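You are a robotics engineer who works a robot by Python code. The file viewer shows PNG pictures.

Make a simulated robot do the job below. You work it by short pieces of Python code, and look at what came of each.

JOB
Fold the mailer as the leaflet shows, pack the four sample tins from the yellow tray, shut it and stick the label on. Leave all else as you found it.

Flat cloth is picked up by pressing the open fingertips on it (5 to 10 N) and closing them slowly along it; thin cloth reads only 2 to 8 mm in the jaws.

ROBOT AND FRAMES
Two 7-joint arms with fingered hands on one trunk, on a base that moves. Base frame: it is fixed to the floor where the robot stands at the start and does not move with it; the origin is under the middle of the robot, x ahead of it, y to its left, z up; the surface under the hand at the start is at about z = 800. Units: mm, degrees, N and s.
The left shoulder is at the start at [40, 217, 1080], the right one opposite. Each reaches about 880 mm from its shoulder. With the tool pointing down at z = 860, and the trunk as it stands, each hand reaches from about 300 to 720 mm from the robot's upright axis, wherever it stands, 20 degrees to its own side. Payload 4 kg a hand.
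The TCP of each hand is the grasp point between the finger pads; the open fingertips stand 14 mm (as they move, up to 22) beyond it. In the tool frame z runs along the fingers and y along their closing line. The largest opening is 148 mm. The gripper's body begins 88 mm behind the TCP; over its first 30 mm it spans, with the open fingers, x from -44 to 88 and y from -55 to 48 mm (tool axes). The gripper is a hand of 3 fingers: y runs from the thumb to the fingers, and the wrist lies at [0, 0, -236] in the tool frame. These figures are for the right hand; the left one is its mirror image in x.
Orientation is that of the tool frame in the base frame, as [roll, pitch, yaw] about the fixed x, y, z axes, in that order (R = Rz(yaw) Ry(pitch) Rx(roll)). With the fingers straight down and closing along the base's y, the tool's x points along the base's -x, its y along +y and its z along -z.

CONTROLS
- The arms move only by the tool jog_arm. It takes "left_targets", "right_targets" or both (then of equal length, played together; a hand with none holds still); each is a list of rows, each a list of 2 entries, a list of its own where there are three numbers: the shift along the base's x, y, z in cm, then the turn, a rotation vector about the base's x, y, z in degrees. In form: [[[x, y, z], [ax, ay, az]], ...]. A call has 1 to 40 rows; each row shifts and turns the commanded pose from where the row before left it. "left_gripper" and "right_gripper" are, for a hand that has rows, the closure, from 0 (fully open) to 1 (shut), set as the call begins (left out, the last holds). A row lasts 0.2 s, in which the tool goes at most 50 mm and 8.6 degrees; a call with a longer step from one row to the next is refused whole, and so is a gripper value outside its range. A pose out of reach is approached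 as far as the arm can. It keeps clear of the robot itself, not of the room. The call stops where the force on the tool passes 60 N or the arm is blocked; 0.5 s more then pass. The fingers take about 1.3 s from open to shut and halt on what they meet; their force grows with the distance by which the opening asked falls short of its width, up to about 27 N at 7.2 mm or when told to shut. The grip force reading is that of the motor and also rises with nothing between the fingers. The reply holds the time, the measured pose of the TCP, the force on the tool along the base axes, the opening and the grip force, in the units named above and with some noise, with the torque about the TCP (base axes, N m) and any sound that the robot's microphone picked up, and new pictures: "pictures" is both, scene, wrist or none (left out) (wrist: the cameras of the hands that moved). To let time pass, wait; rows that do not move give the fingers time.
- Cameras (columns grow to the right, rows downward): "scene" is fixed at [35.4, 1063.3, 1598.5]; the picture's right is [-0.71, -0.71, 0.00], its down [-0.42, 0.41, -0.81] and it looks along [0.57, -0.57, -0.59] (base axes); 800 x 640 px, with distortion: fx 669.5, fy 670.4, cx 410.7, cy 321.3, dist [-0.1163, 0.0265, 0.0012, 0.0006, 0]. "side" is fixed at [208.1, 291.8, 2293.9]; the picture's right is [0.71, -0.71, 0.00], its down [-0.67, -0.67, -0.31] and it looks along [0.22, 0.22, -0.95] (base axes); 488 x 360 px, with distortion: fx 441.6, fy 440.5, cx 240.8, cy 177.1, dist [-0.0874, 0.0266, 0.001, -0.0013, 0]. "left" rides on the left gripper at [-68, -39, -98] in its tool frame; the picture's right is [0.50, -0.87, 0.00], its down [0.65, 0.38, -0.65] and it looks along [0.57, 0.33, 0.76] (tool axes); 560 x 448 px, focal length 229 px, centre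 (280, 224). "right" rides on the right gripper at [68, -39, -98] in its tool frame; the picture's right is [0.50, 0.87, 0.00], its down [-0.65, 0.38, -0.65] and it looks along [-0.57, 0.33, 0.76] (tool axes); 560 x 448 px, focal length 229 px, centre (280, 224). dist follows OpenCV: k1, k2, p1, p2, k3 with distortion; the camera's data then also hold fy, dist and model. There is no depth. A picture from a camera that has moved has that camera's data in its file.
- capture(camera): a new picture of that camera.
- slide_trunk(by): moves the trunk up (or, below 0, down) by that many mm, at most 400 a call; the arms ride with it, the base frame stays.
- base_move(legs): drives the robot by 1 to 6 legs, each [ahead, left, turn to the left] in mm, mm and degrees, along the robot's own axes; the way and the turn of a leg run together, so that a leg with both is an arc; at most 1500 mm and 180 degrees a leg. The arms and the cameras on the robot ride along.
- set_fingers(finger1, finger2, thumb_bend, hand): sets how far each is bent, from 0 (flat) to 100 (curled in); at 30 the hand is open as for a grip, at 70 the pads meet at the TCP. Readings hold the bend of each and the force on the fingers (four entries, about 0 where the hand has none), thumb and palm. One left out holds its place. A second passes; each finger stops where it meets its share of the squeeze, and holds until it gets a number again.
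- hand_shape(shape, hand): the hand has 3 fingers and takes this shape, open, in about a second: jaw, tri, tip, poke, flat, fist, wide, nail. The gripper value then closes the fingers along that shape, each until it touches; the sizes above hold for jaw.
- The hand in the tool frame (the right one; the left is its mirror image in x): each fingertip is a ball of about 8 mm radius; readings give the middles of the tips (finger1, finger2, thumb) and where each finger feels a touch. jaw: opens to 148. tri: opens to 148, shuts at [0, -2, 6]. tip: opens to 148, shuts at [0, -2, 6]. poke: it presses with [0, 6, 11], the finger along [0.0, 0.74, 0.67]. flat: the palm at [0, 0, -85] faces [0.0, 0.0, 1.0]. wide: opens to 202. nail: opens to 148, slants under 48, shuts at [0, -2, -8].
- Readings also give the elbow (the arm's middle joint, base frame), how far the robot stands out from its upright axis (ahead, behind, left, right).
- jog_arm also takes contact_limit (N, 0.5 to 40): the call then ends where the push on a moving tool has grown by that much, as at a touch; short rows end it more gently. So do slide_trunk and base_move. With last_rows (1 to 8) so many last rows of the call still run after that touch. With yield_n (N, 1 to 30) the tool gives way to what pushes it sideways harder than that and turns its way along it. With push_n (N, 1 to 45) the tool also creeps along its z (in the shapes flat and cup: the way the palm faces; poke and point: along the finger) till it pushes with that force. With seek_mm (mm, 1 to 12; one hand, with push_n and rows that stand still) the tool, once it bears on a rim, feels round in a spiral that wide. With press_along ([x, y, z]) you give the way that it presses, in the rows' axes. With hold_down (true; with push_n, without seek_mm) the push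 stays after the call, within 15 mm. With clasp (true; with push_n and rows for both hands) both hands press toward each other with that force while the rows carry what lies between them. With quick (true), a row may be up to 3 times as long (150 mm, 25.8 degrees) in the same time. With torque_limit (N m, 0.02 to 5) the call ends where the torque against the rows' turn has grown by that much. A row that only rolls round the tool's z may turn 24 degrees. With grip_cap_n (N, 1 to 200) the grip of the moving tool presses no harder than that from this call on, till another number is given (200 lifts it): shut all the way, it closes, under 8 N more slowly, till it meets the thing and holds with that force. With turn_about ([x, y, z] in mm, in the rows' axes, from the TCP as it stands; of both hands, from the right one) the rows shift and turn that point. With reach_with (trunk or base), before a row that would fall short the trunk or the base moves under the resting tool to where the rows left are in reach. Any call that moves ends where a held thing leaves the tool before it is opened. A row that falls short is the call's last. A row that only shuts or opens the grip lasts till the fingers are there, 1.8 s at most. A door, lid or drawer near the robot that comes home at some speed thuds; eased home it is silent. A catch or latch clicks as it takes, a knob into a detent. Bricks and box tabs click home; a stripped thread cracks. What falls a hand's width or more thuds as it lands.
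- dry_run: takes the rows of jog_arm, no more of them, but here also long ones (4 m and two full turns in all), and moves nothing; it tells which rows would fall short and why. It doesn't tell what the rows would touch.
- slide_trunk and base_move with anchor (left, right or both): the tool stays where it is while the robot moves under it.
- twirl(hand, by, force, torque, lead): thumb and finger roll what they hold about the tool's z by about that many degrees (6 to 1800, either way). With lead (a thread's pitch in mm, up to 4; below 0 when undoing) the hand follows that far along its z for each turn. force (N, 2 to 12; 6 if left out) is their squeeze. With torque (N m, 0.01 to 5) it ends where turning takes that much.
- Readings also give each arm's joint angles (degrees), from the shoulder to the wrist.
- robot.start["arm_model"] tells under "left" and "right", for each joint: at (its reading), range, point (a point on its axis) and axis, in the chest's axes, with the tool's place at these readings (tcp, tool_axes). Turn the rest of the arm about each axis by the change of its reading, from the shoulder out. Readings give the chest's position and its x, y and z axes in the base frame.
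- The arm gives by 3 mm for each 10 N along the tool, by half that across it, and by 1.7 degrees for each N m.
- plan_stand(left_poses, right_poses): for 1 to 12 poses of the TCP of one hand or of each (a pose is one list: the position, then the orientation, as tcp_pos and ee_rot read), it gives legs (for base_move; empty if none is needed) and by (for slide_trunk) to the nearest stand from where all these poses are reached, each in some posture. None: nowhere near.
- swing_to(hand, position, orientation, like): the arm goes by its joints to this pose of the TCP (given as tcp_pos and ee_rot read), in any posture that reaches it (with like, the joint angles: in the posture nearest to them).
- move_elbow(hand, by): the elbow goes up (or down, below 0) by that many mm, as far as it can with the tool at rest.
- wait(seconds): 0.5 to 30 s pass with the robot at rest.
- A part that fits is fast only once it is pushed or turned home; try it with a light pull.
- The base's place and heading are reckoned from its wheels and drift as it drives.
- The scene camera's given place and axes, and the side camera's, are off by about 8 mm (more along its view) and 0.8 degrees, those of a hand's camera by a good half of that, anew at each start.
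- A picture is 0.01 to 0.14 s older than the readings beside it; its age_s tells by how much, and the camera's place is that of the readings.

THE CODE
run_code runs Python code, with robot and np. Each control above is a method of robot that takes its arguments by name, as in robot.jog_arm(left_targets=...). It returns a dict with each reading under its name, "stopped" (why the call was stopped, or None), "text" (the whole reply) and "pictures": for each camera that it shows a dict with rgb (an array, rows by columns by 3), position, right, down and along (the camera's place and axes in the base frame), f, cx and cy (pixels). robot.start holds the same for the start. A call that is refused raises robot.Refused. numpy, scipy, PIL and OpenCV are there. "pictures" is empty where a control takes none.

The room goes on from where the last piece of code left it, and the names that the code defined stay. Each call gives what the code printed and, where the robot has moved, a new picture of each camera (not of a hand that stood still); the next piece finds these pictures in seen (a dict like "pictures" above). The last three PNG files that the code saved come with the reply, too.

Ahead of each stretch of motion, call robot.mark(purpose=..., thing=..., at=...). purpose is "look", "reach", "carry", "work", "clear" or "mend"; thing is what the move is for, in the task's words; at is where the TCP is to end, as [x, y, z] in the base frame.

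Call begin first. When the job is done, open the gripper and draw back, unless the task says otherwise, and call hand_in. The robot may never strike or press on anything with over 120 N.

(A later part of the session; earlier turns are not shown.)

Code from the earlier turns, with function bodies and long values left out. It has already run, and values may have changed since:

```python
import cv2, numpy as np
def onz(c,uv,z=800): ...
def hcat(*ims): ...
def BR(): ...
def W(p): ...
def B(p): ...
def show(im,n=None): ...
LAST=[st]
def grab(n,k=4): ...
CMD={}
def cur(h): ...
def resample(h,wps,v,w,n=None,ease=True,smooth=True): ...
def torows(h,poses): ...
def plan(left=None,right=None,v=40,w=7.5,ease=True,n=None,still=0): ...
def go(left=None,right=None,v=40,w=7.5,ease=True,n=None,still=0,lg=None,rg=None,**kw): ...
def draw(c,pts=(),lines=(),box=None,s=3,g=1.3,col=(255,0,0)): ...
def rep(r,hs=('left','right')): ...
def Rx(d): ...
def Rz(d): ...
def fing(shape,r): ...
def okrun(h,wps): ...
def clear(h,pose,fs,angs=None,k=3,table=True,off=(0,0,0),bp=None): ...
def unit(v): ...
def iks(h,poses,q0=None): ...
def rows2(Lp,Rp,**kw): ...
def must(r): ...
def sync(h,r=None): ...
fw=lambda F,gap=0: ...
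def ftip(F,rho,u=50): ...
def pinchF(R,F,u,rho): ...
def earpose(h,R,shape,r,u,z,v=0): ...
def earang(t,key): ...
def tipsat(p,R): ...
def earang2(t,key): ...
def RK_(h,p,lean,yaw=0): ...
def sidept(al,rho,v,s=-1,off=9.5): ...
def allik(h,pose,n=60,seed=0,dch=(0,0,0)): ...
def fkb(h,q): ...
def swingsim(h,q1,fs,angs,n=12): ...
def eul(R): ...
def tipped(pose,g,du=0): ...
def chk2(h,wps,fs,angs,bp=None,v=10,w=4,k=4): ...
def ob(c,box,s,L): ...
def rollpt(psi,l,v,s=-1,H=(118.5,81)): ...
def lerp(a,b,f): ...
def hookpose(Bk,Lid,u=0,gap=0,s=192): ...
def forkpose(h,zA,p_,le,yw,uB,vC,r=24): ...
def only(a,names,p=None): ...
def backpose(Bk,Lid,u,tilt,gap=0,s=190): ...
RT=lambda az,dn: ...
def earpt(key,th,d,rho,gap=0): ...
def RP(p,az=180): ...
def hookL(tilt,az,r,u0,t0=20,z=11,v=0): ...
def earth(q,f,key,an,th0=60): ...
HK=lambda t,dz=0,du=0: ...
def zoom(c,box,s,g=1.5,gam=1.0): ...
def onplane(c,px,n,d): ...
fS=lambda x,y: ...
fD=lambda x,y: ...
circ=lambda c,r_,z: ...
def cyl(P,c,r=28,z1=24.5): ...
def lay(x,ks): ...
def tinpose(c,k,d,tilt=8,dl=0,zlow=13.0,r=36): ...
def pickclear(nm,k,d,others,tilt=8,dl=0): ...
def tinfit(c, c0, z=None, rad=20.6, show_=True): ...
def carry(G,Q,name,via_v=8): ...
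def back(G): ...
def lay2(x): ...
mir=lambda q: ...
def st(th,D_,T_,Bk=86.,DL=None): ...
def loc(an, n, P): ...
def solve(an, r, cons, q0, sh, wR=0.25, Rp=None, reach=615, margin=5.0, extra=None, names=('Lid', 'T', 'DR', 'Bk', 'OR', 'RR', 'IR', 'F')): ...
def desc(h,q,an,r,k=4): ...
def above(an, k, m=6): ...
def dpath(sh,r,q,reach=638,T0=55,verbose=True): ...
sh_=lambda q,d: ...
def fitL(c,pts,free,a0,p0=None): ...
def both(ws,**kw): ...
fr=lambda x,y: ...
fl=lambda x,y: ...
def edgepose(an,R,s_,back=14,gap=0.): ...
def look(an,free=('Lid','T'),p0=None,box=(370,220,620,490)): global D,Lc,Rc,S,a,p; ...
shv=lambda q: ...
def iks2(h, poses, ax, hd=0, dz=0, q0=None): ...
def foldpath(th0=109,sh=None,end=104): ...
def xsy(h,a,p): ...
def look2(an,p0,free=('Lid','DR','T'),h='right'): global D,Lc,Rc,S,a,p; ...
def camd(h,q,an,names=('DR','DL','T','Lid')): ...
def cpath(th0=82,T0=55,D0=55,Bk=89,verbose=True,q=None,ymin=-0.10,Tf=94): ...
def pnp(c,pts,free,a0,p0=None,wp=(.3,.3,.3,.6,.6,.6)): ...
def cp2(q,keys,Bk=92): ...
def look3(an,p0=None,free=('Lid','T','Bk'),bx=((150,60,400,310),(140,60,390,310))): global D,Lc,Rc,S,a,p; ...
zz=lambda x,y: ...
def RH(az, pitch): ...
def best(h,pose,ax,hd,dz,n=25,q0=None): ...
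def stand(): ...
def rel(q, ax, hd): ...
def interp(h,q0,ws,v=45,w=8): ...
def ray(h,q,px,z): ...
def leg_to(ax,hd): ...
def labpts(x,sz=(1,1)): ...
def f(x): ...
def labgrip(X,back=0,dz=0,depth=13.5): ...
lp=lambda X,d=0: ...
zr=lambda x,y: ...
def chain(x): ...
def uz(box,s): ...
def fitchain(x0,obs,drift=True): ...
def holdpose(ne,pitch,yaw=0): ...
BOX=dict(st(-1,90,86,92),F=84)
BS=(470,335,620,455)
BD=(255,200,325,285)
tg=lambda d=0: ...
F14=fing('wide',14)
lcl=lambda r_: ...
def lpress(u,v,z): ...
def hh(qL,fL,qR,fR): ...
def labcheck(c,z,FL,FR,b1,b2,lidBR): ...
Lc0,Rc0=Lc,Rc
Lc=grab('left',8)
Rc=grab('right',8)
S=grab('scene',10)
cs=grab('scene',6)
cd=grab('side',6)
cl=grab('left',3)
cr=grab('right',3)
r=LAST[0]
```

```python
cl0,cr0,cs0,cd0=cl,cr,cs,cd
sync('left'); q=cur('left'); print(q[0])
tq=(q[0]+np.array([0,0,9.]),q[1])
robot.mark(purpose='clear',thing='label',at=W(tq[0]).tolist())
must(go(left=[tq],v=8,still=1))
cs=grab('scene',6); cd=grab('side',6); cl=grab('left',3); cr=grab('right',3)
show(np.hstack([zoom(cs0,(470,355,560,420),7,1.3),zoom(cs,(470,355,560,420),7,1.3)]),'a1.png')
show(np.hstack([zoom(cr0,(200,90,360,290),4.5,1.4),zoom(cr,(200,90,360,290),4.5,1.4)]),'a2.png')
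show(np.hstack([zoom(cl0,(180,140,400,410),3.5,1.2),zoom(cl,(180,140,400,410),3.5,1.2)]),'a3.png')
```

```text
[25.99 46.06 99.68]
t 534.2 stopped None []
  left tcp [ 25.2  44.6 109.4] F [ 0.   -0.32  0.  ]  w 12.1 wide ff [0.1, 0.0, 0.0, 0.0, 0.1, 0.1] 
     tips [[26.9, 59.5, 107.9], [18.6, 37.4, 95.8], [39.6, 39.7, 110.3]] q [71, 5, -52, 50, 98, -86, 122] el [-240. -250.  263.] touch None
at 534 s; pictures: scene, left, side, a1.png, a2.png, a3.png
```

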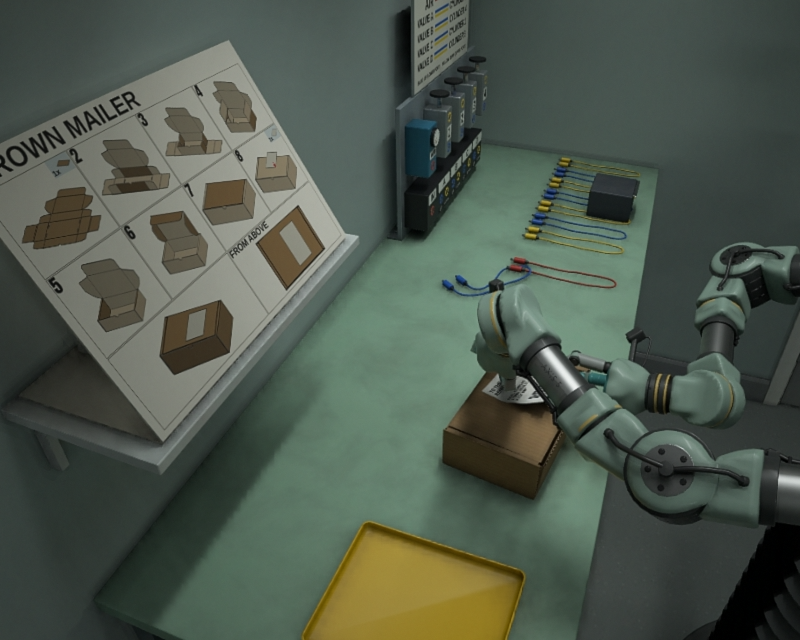

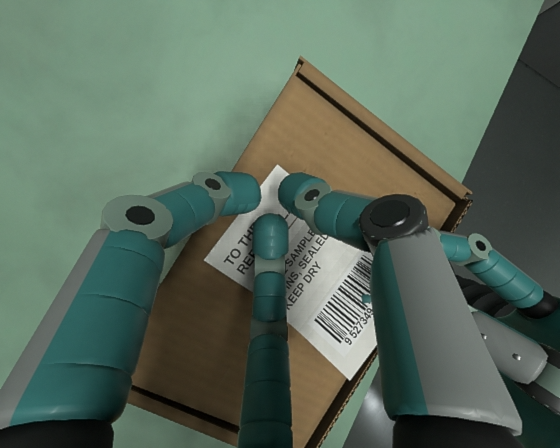

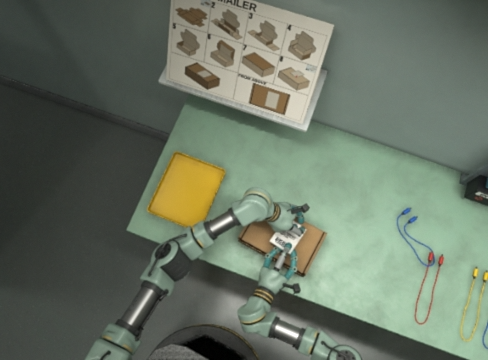

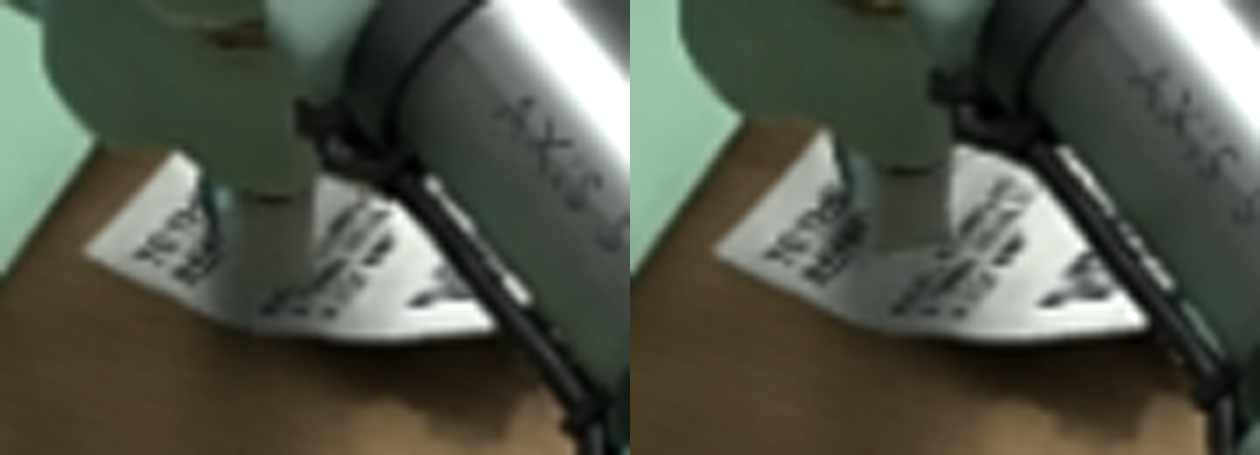

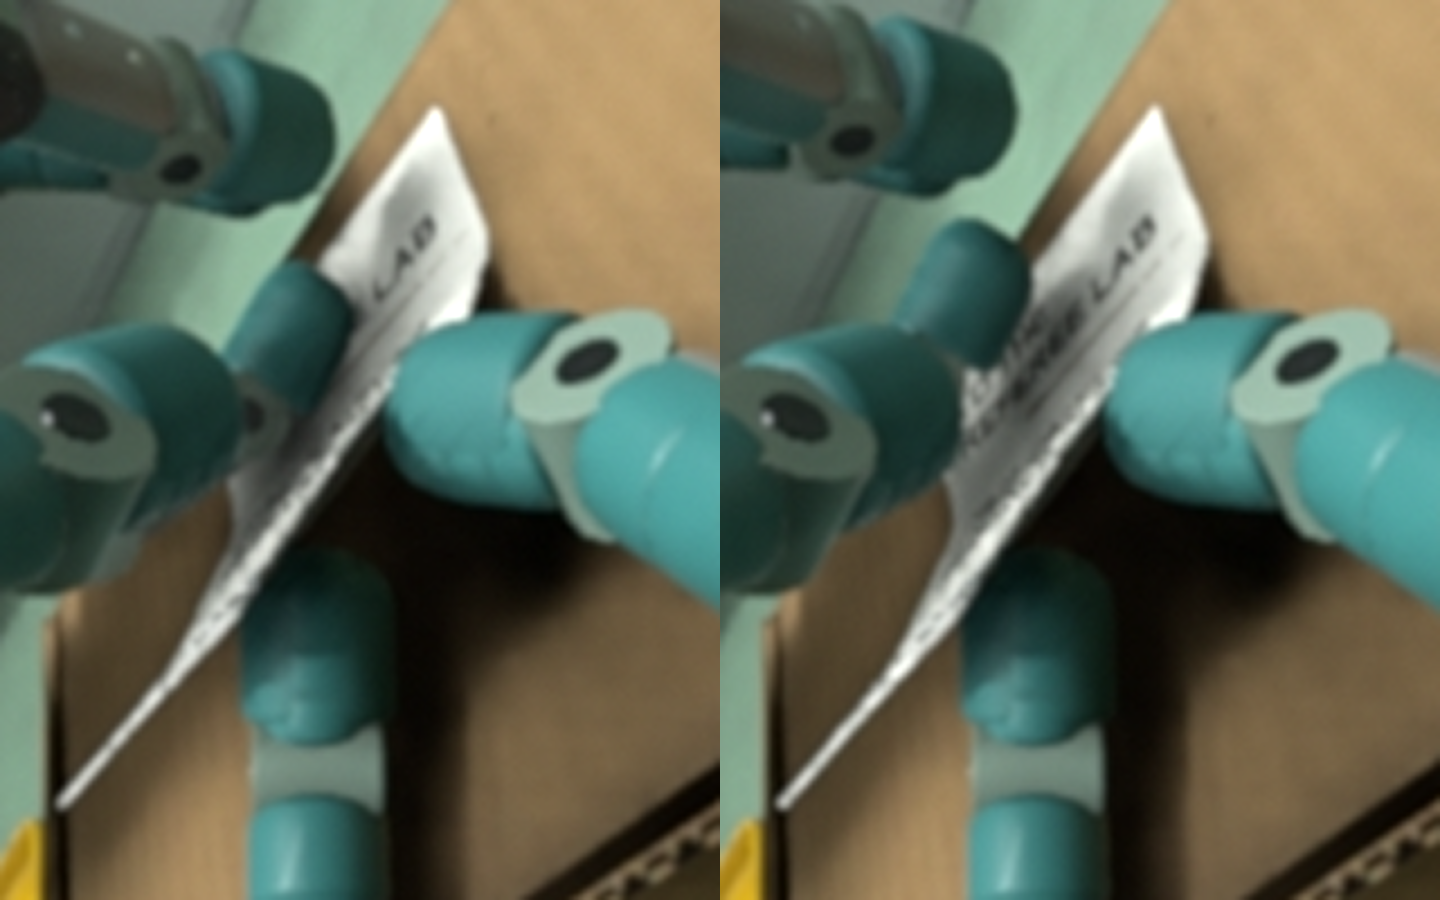

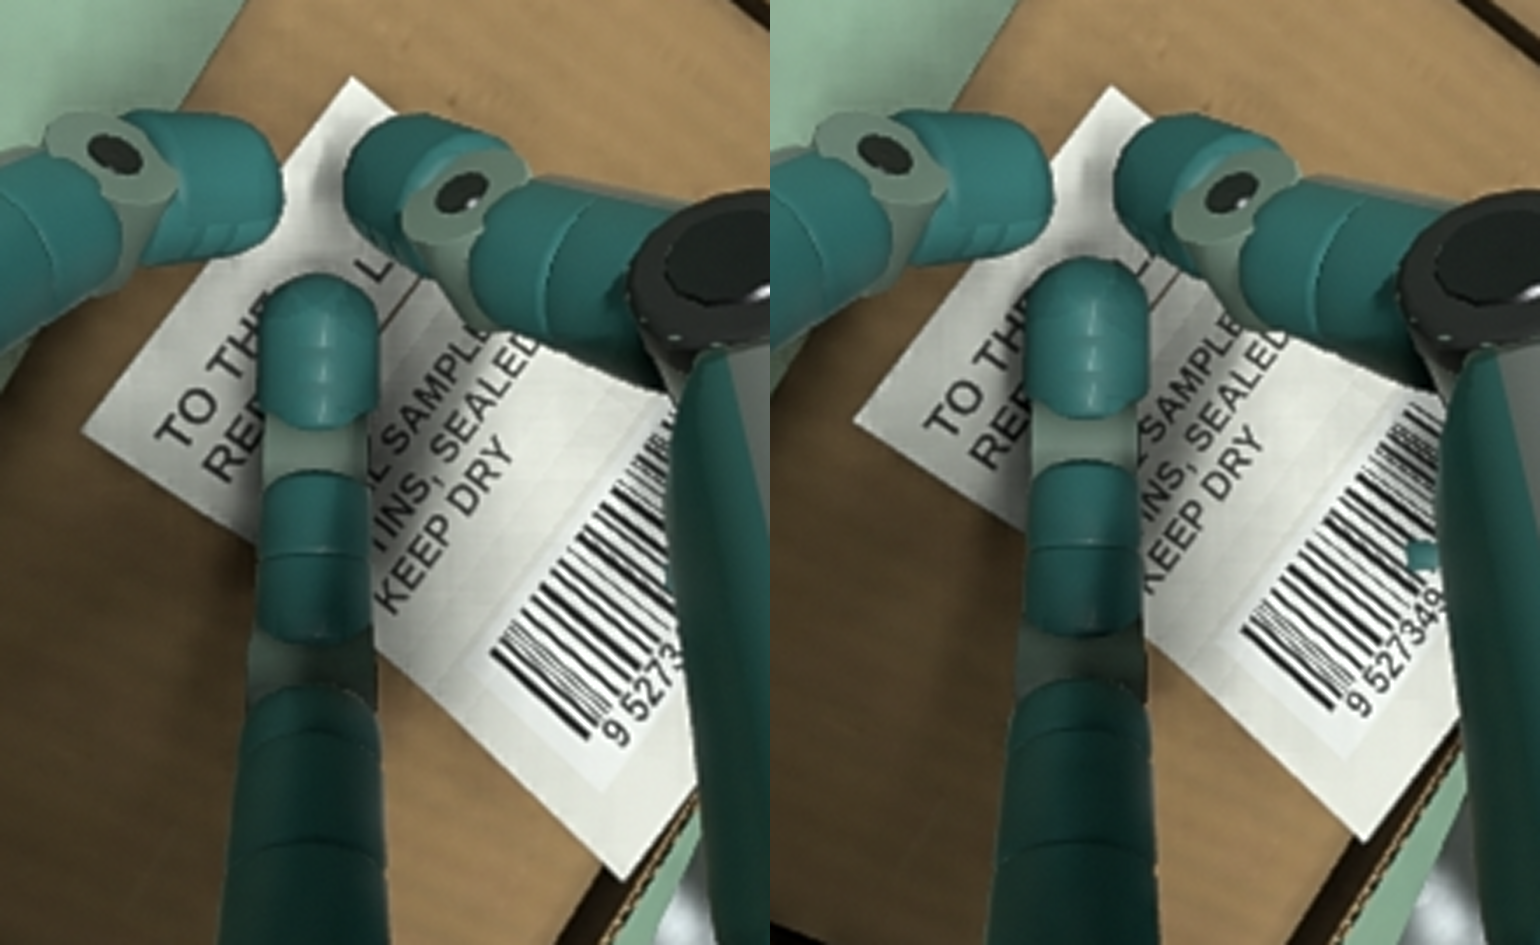

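```python
show(zoom(cl,(330,260,400,340),12,1.2),'a1.png')
r=LAST[0]
print(r['text'])
print([B(np.array(x)) for x in r['right_fingertips']] if 'right_fingertips' in r else [k for k in r])
```

```text
clock: 534.2
left_tcp_pos: [514.7, 379.7, 911.4]
left_ee_rot: [-153.2, 25.3, 177.4]
left_force: [-0.3, -0.1, 0.0]
left_wrist_torque: [0.0, -0.01, 0.02]
left_grip_width: 12.1
left_finger_force: 0.0
left_shape: wide
left_bend: [67.0, 66.0, 67.0]
left_finger forces: [0.1, 0.0, 0.0, 0.0, 0.1, 0.1]
left_fingertips: [[-12.5, 6.6, 5.1], [14.0, 7.1, 5.8], [-0.7, -13.9, 6.2]]
left_joint angles: [70.7, 5.4, -52.3, 50.3, 98.2, -86.5, 121.5]
left_elbow: [153.3, 542.9, 1065.2]
right_tcp_pos: [435.1, 349.0, 906.2]
right_ee_rot: [-103.3, -3.4, -71.5]
right_force: [-0.5, 0.4, -0.1]
right_wrist_torque: [-0.01, 0.03, -0.01]
right_grip_width: 20.7
right_finger_force: 0.0
right_shape: jaw
right_bend: [64.0, 64.0, 65.0]
right_finger forces: [0.0, 0.1, 0.1, 0.0, 0.0, 0.0]
right_fingertips: [[16.0, 9.0, 5.8], [-16.5, 8.8, 6.4], [0.1, -18.3, 5.4]]
right_joint angles: [66.4, 20.2, -100.9, 110.6, 23.2, -113.5, -46.4]
right_elbow: [291.1, 15.3, 1021.3]
left joints allow a turn about the tool's z of: [290.0, -50.0]
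trunk travel left (down, up): [-338.0, 168.0]
robot x, y, heading: [-152.3, 204.8, 17.8]
stands out: [735.0, 276.0, 308.0, 377.0]
chest position: [-142.8, 206.6, 1165.3]
chest axes: [[0.9516, 0.3073, -0.0052], [-0.3073, 0.9516, 0.0002], [0.005, 0.0014, 1.0]]
[array([ 227.45, -542.93, -796.22]), array([ 217.8 , -573.97, -795.62]), array([ 248.65, -566.36, -796.62])]
at 534 s; pictures: a1.png
```

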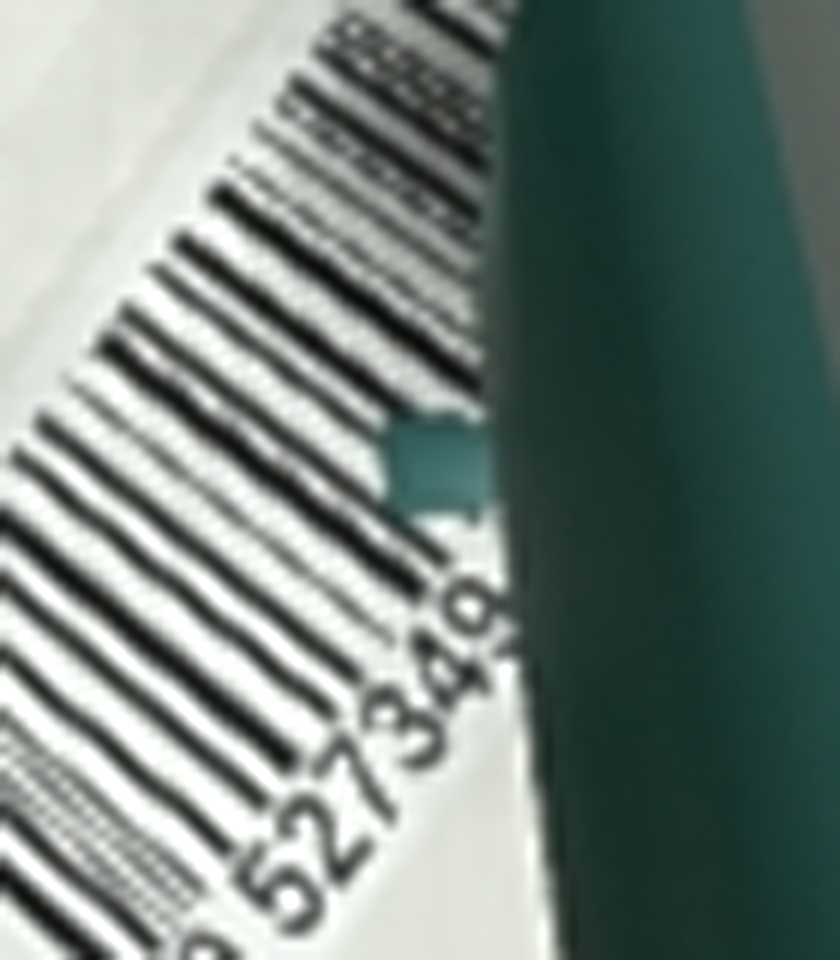

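```python
q=cur('right')
tq=(q[0]+np.array([0,-45,2.]),q[1])
print(okrun('right',[tq]), iks('right',[tq]))
robot.mark(purpose='clear',thing='label',at=W(tq[0]).tolist())
r=go(right=[tq],v=5,contact_limit=2.5)
cs=grab('scene',6); cd=grab('side',6); cl=grab('left',3); cr=grab('right',3)
show(draw(cs,[],tg(),BS,7),'a1.png')
show(draw(cd,[],tg(),BD,11),'a2.png')
show(np.hstack([zoom(cl,(0,0,560,448),1.6,1.2),zoom(cr,(0,0,560,448),1.6,1.2)]),'a3.png')
```

```text
OK [([61, 20, -99, 118, 25, -124, -45], 0, [307, -290, 190])]
t 537.8 stopped None []
  right tcp [ 29.8 -87.6 107.6] F [-0.13  0.57 -0.3 ]  w 20.7 jaw ff [0.0, 0.0, 0.0, 0.0, 0.0, 0.1] 
     tips [[46.3, -83.7, 98.5], [13.9, -83.6, 96.6], [28.8, -78.2, 124.1]] q [61, 21, -98, 119, 24, -124, -46] el [ 301. -294.  189.] touch None
at 538 s; pictures: scene, right, side, a1.png, a2.png, a3.png
```

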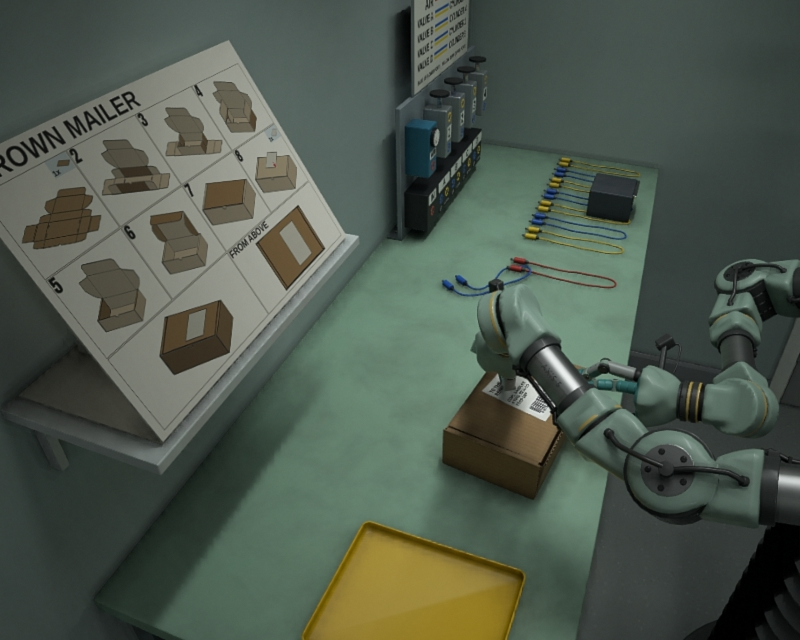

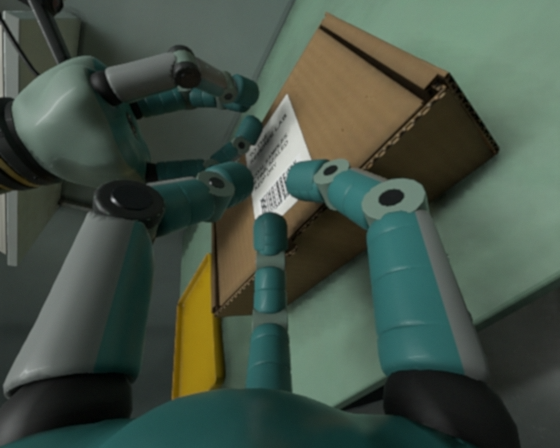

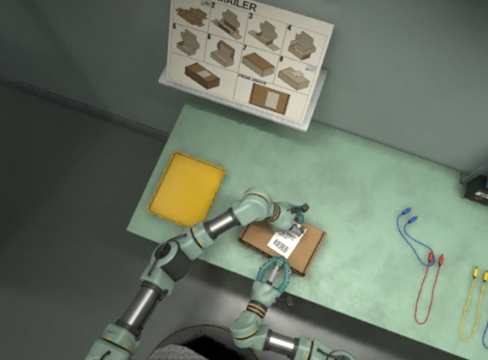

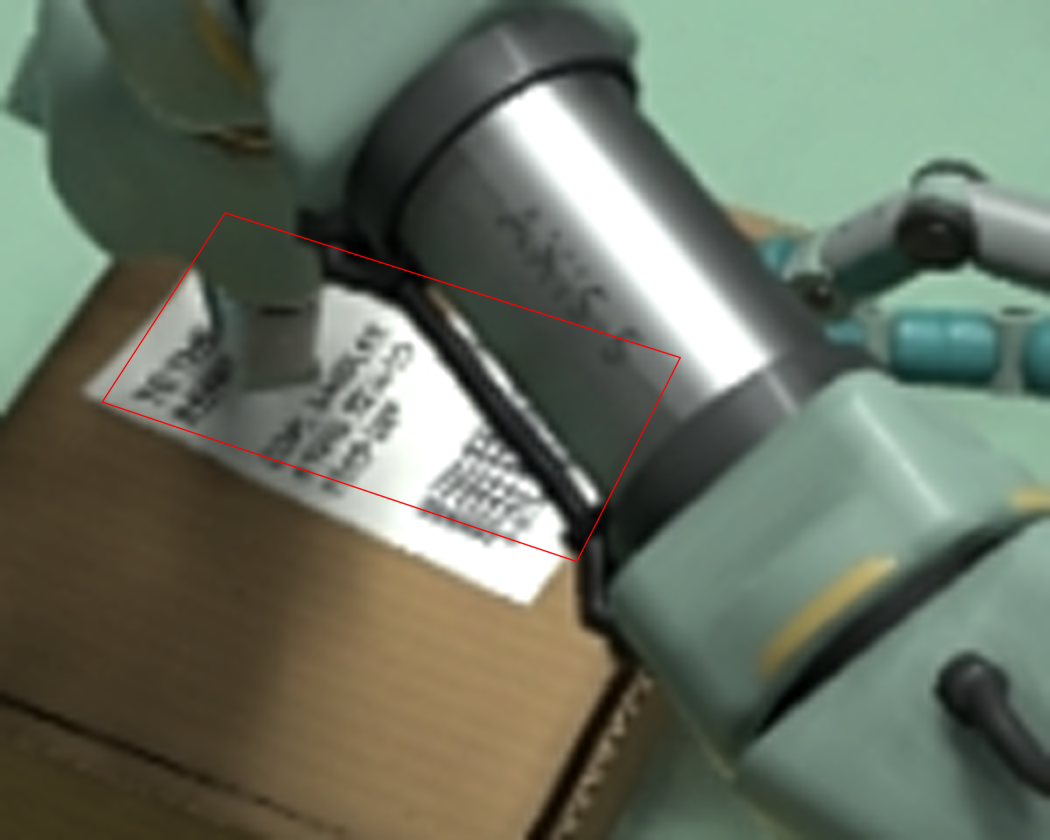

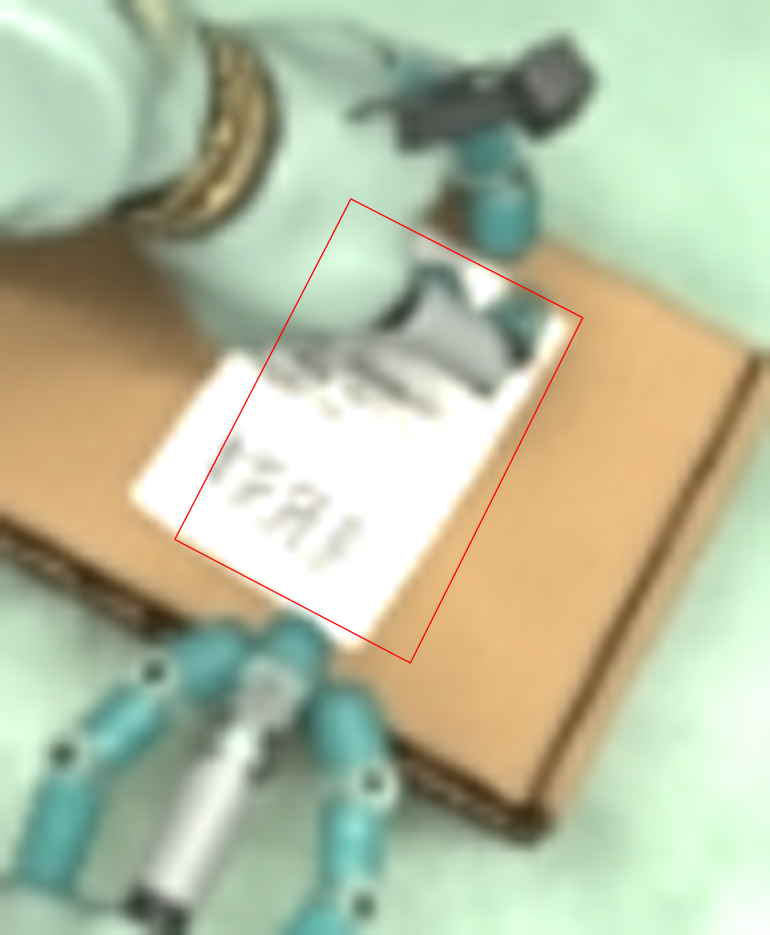

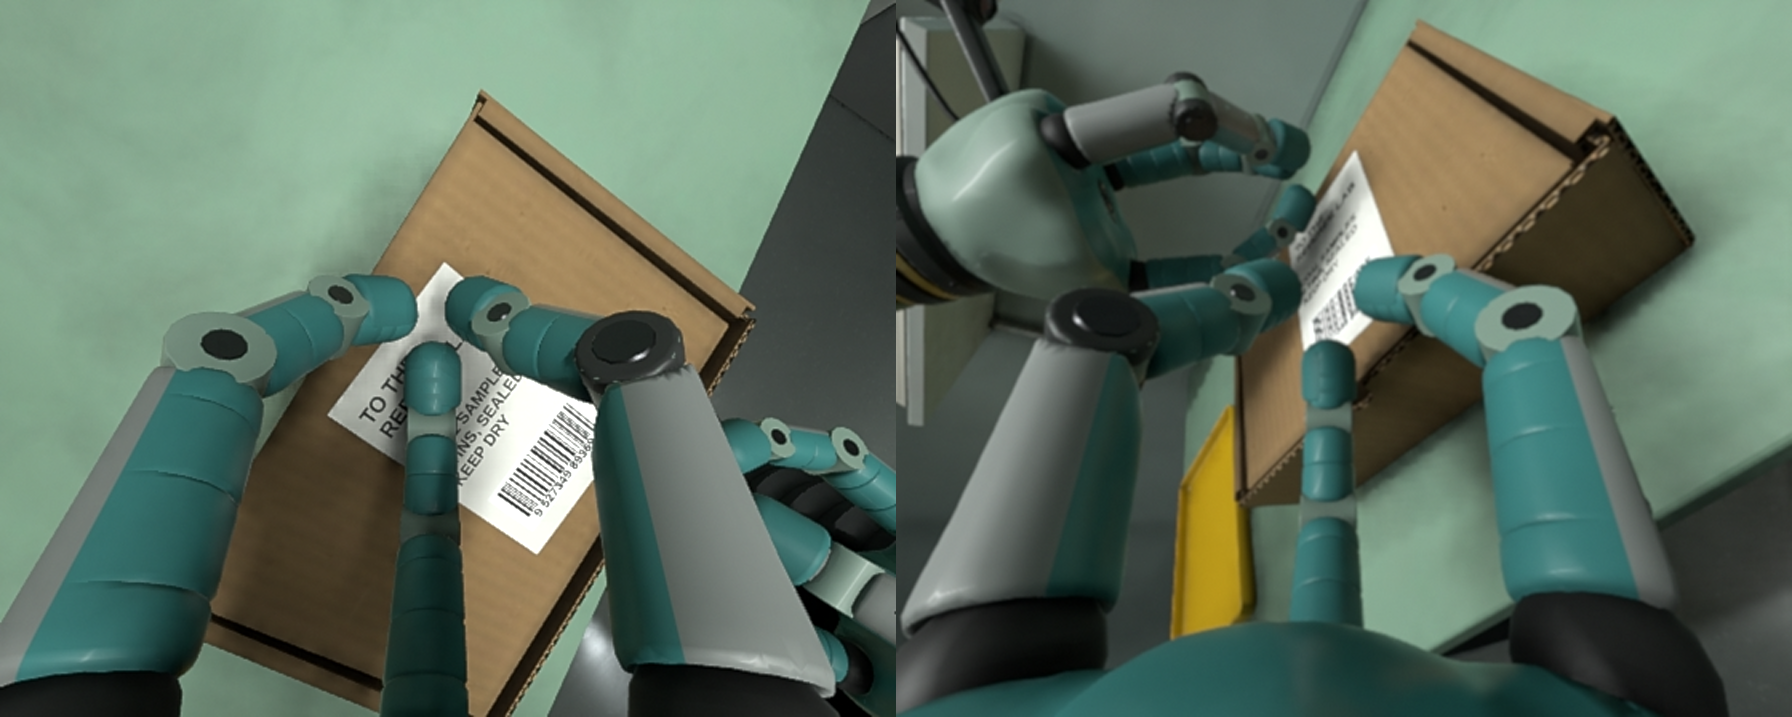

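```python
Z_=W([0,0,75.])[2]
z=uz((0,0,560,448),1.6)
P={k:B(onz(cl,z(*v),Z_))[:2] for k,v in dict(FL=(328,417),FR=(445,263),NL=(537,554),lidBR=(475,119),lidFR=(728,337),lidBL=(213,620)).items()}
for k,v in P.items(): print(k,v.round(1))
e=unit(P['lidBR']-P['lidBL']); print('box yaw',np.degrees(np.arctan2(e[1],e[0])))
d=P['FR']-P['FL']; print('far edge',np.degrees(np.arctan2(d[1],d[0])),np.linalg.norm(d)); d2=P['FL']-P['NL']; print('left edge',np.degrees(np.arctan2(d2[1],d2[0]))-90,np.linalg.norm(d2))
C=(P['FR']+P['NL'])/2; Lc=(P['lidBL']+P['lidFR'])/2; print('label centre',C,'lid centre',Lc,'rel',(C-Lc)@e,(C-Lc)@np.array([-e[1],e[0]]))
# plan
qR=cur('right')
for name,Rp in [('a',(np.array([150,-130,190.]),Rz(25)@Rx(-25)@qR[1])),('b',(np.array([190,-130,200.]),Rz(10)@Rx(-30)@qR[1])),('c',(np.array([140,-140,170.]),Rz(15)@Rx(-15)@qR[1]))]:
    print(name,okrun('right',[Rp]),iks('right',[Rp]))
for uv in [(14,0),(10,-38)]:
    p=lpress(*uv,83); print(uv,p[0],okrun('left',[p]),iks('left',[p]),hh(p,F14,qR,fing('jaw',18)))
```

```text
FL [-19.4  60.7]
FR [57.4 52.2]
NL [-30.2 -49.9]
lidBR [111.1  70.8]
lidFR [100.  -76.8]
lidBL [-112.9   58.7]
box yaw 3.0910208901110257
far edge -6.343190600618241 77.23388899552641
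left edge -5.581366653302709 111.09916578063452
label centre [13.58  1.15] lid centre [-6.44 -9.05] rel 20.5415417025106 9.110450136310938
a OK [([93, 56, -101, 137, 56, -70, -91], 0, [496, -370, 371])]
b OK [([85, 55, -84, 138, 73, -96, -79], 0, [491, -364, 344])]
c OK [([74, 51, -91, 141, 39, -91, -73], 12, [473, -354, 291])]
(14, 0) [22.73  8.55 95.83] OK [([66, 10, -54, 64, 97, -87, 129], 0, [-267, -261, 234])] (42, 'f2p', 'f2tip')
(10, -38) [ 18.73 -29.45  95.83] OK [([63, 15, -56, 78, 96, -88, 138], 0, [-298, -272, 219])] (9, 'f2m', 'f2tip')
at 538 s; pictures: scene, side
```

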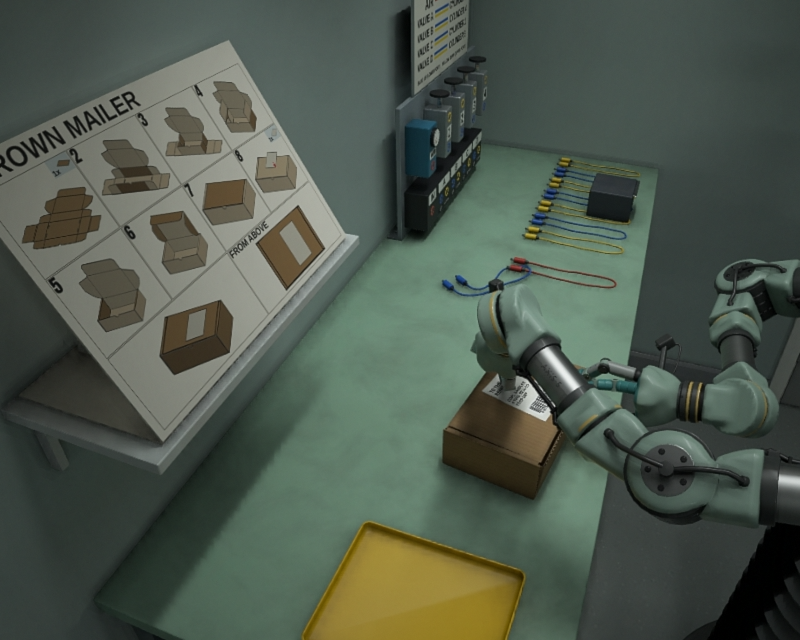

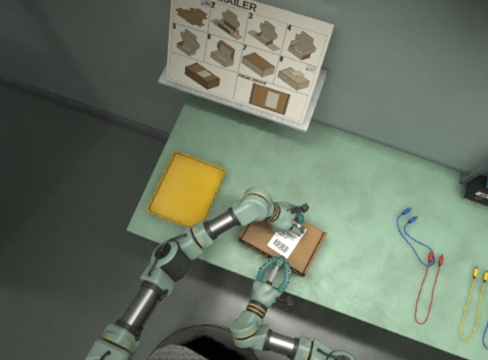

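```python
qR=cur('right')
Rw=[(qR[0]+np.array([12,-25,30.]),Rx(-5)@qR[1]),(np.array([190,-125,200.]),Rz(10)@Rx(-30)@qR[1])]
Lw=[lpress(14,1,91)]
ps=plan(Lw,Rw,v=38,w=7.5,ease=True)
for i,(a,b) in enumerate(zip(ps['left'],ps['right'])):
    f=fing('jaw',min(82,18+(i+2.5)*0.2/1.3*74))
    print(i,b[0].round(),hh(a,F14,b,f),clear('right',b,[f]*3,BOX,k=2))
print(okrun('right',ps['right']))
print('now',clear('right',qR,[fing('jaw',18)]*3,BOX,k=2),clear('right',qR,[fing('jaw',45)]*3,BOX,k=2))
```

```text
0 [ 35. -96. 116.] (68, 'palm', 'f2tip') [('f1tip/F', 11.6), ('f0tip/F', 13.9)]
1 [  50. -112.  139.] (73, 'palm', 'f2tip') [('f1tip/F', 37.9), ('f0tip/F', 39.5)]
2 [  82. -115.  153.] (83, 'f2p', 'f2tip') [('f1tip/F', 50.9), ('f0tip/F', 56.3)]
3 [ 114. -118.  167.] (101, 'f2p', 'f2tip') [('f1tip/F', 66.7), ('f1tip/Lid', 75.6)]
4 [ 146. -121.  181.] (124, 'f2p', 'f2tip') [('f1tip/F', 84.4), ('f1tip/Lid', 93.0)]
5 [ 177. -124.  194.] (143, 'f2p', 'f1tip') [('f1tip/F', 102.0), ('f1tip/FR', 104.1)]
6 [ 190. -125.  200.] (151, 'f2p', 'f1tip') [('f1tip/F', 109.8), ('f1tip/FR', 111.9)]
OK
now [('f1tip/F', 10.5), ('f1d/F', 11.9)] [('f1tip/F', -2.3), ('f0tip/F', 1.2)]
at 538 s; pictures: scene, side
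```

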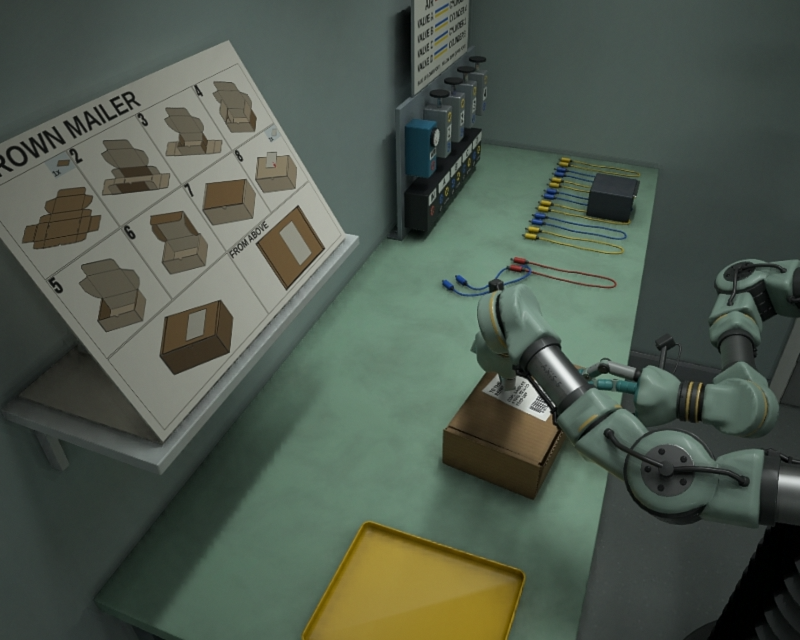

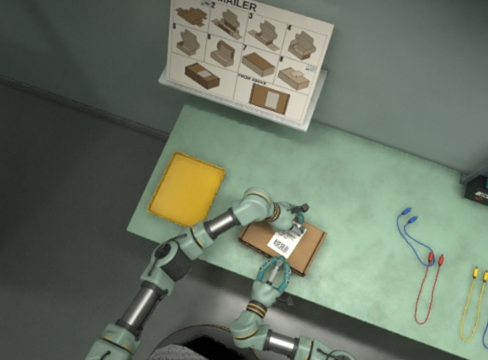

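```python
robot.mark(purpose='work',thing='label',at=W(lpress(14,1,83)[0]).tolist())
must(go(left=[lpress(14,1,90)],right=[(qR[0]+np.array([25,-22,32.]),Rx(-6)@qR[1])],n=3,ease=False))
Rp=resample('right',[Rw[1]],38,7.5,n=7)
Lp=[lpress(14,1,z_) for z_ in (86,83,81,79,77.5,77.5,77.5)]
r=must(rows2(Lp,Rp,right_gripper=0))
```

```text
t 539.0 stopped None []
  left tcp [ 22.2   9.1 103.8] F [-0.98  0.21 -0.2 ]  w 12.1 wide ff [0.0, 0.0, 0.0, 0.0, 0.0, 0.1] 
     tips [[23.8, 23.9, 102.3], [15.5, 1.8, 90.3], [36.6, 4.1, 104.6]] q [67, 11, -54, 66, 97, -88, 132] el [-271. -260.  241.] touch None
  right tcp [  54.8 -109.   138.8] F [-0.03  0.22  0.4 ]  w 20.7 jaw ff [0.0, 0.1, 0.0, 0.1, 0.0, 0.1] 
     tips [[71.3, -106.1, 129.3], [38.8, -106.3, 127.4], [53.7, -98.0, 154.3]] q [61, 25, -90, 130, 38, -132, -48] el [ 329. -297.  195.] touch None
t 541.0 stopped None []
  left tcp [23.5  7.4 93.7] F [-0.93 -1.59  3.2 ]  w 12.7 wide ff [0.1, 3.4, 0.0, 0.1, 0.0, 0.0] 
     tips [[25.1, 22.3, 92.1], [18.9, 0.9, 83.4], [37.9, 2.5, 94.5]] q [66, 10, -54, 65, 96, -87, 131] el [-270. -262.  235.] touch [(1, [15.3, 4.3, 75.4], [-3.6, 3.4, -8.0])]
  right tcp [ 189.2 -126.3  201.4] F [-0.53 -0.67  0.2 ]  w 147.2 jaw ff [0.0, 0.0, 0.0, 0.0, 0.1, 0.0] 
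     tips [[264.4, -134.1, 170.9], [127.0, -164.9, 164.8], [173.8, -67.9, 256.8]] q [80, 55, -78, 137, 75, -99, -81] el [ 486. -367.  330.] touch None
at 541 s; pictures: scene, right, left, side
```

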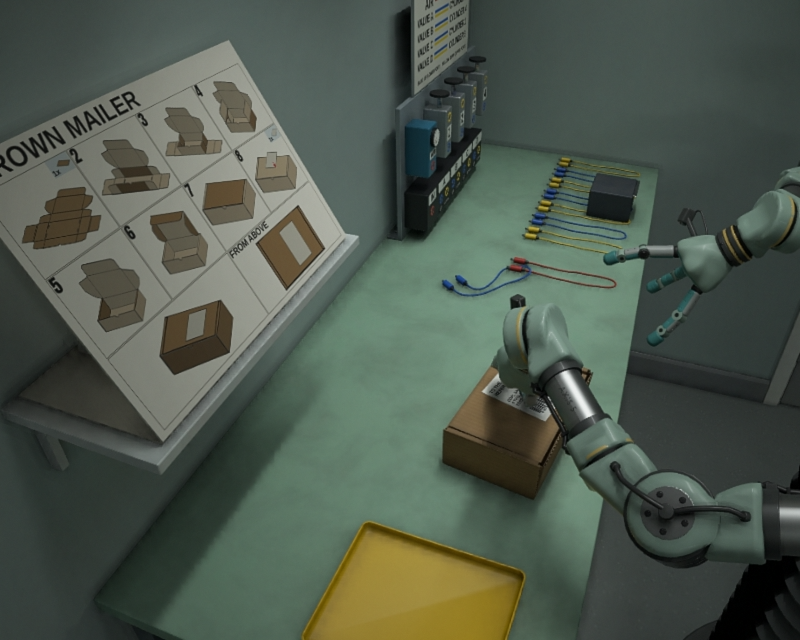

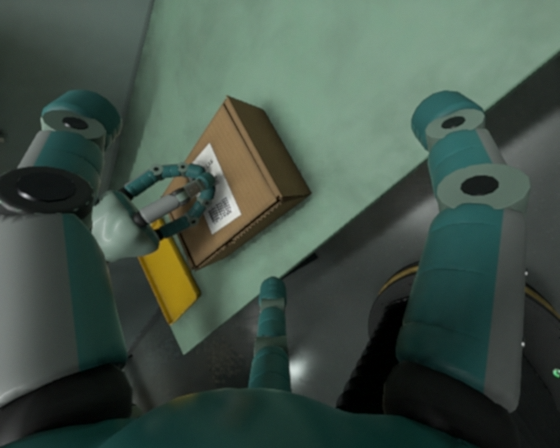

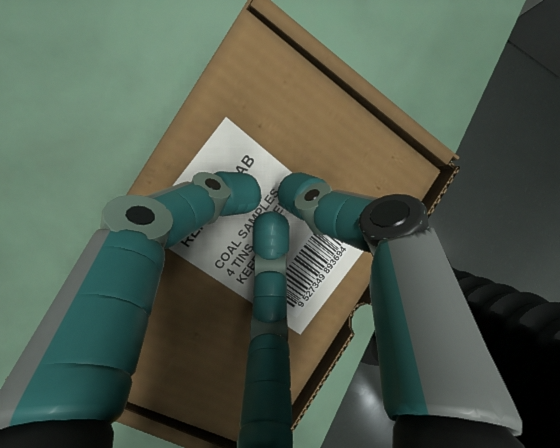

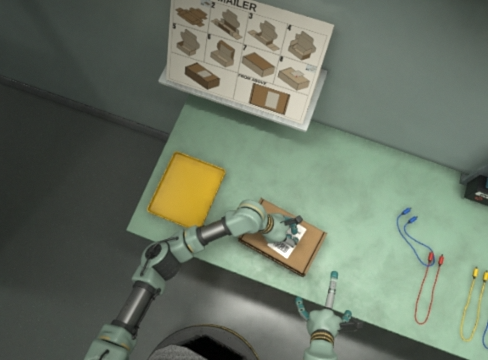

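```python
r=must(go(left=[lpress(13,0,70.5)],n=3,ease=False,still=3))
```

```text
t 542.9 stopped None []
  left tcp [23.3  7.8 92.2] F [-1.07 -1.94 11.03] mean w 12.3 wide ff [0.0, 12.3, 0.0, 0.0, 0.0, 0.0] 
     tips [[24.9, 22.6, 90.7], [18.7, 3.4, 83.1], [37.6, 2.8, 93.1]] q [66, 11, -54, 65, 96, -87, 130] el [-272. -266.  228.] touch [(1, [16.0, 5.9, 74.2], [-2.6, 2.5, -9.0])]
at 543 s; pictures: scene, side
```

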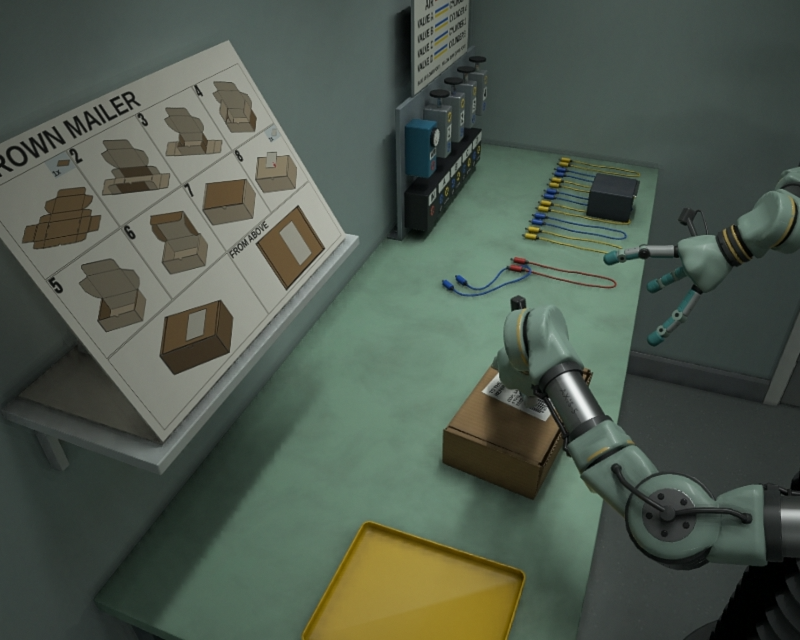

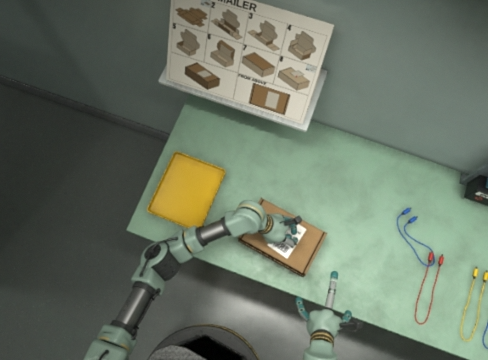

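```python
p=lpress(13,0,70.5); print(cur('left')[0],p[0]); CMD['left']=(W(p[0]),BR()@p[1])
robot.mark(purpose='work',thing='label',at=W(lpress(9,-38,82)[0]).tolist())
Lp=[lpress(13.5,0,82),lpress(13,-6,91),lpress(11,-22,93),lpress(9.5,-36,90),lpress(9,-38,84),lpress(9,-38,79),lpress(8.5,-38.5,74),lpress(8,-39,71)]+[lpress(8,-39,71)]*4
a,e1=torows('left',Lp); r=robot.jog_arm(left_targets=a); CMD['left']=e1; rep(r,['left']); must(r)
cl=grab('left',3); cr=grab('right',3)
show(np.hstack([zoom(cl,(0,0,560,448),1.6,1.2),zoom(cr,(100,70,380,294),3.2,1.2)]),'a3.png')
```

```text
[24.29  8.18 88.98] [21.73  8.55 83.33]
t 545.9 stopped None []
  left tcp [ 18.1 -31.8  91.1] F [-1.29 -0.75  6.87] mean w 12.3 wide ff [0.0, 8.9, 0.1, 0.1, 0.0, 0.0] 
     tips [[19.8, -17.0, 89.6], [14.6, -37.0, 81.7], [32.5, -36.8, 92.0]] q [63, 16, -56, 79, 95, -87, 139] el [-305. -275.  216.] touch [(1, [10.7, -34.4, 73.2], [-3.8, 2.6, -8.5])]
at 546 s; pictures: scene, left, side, a3.png
```

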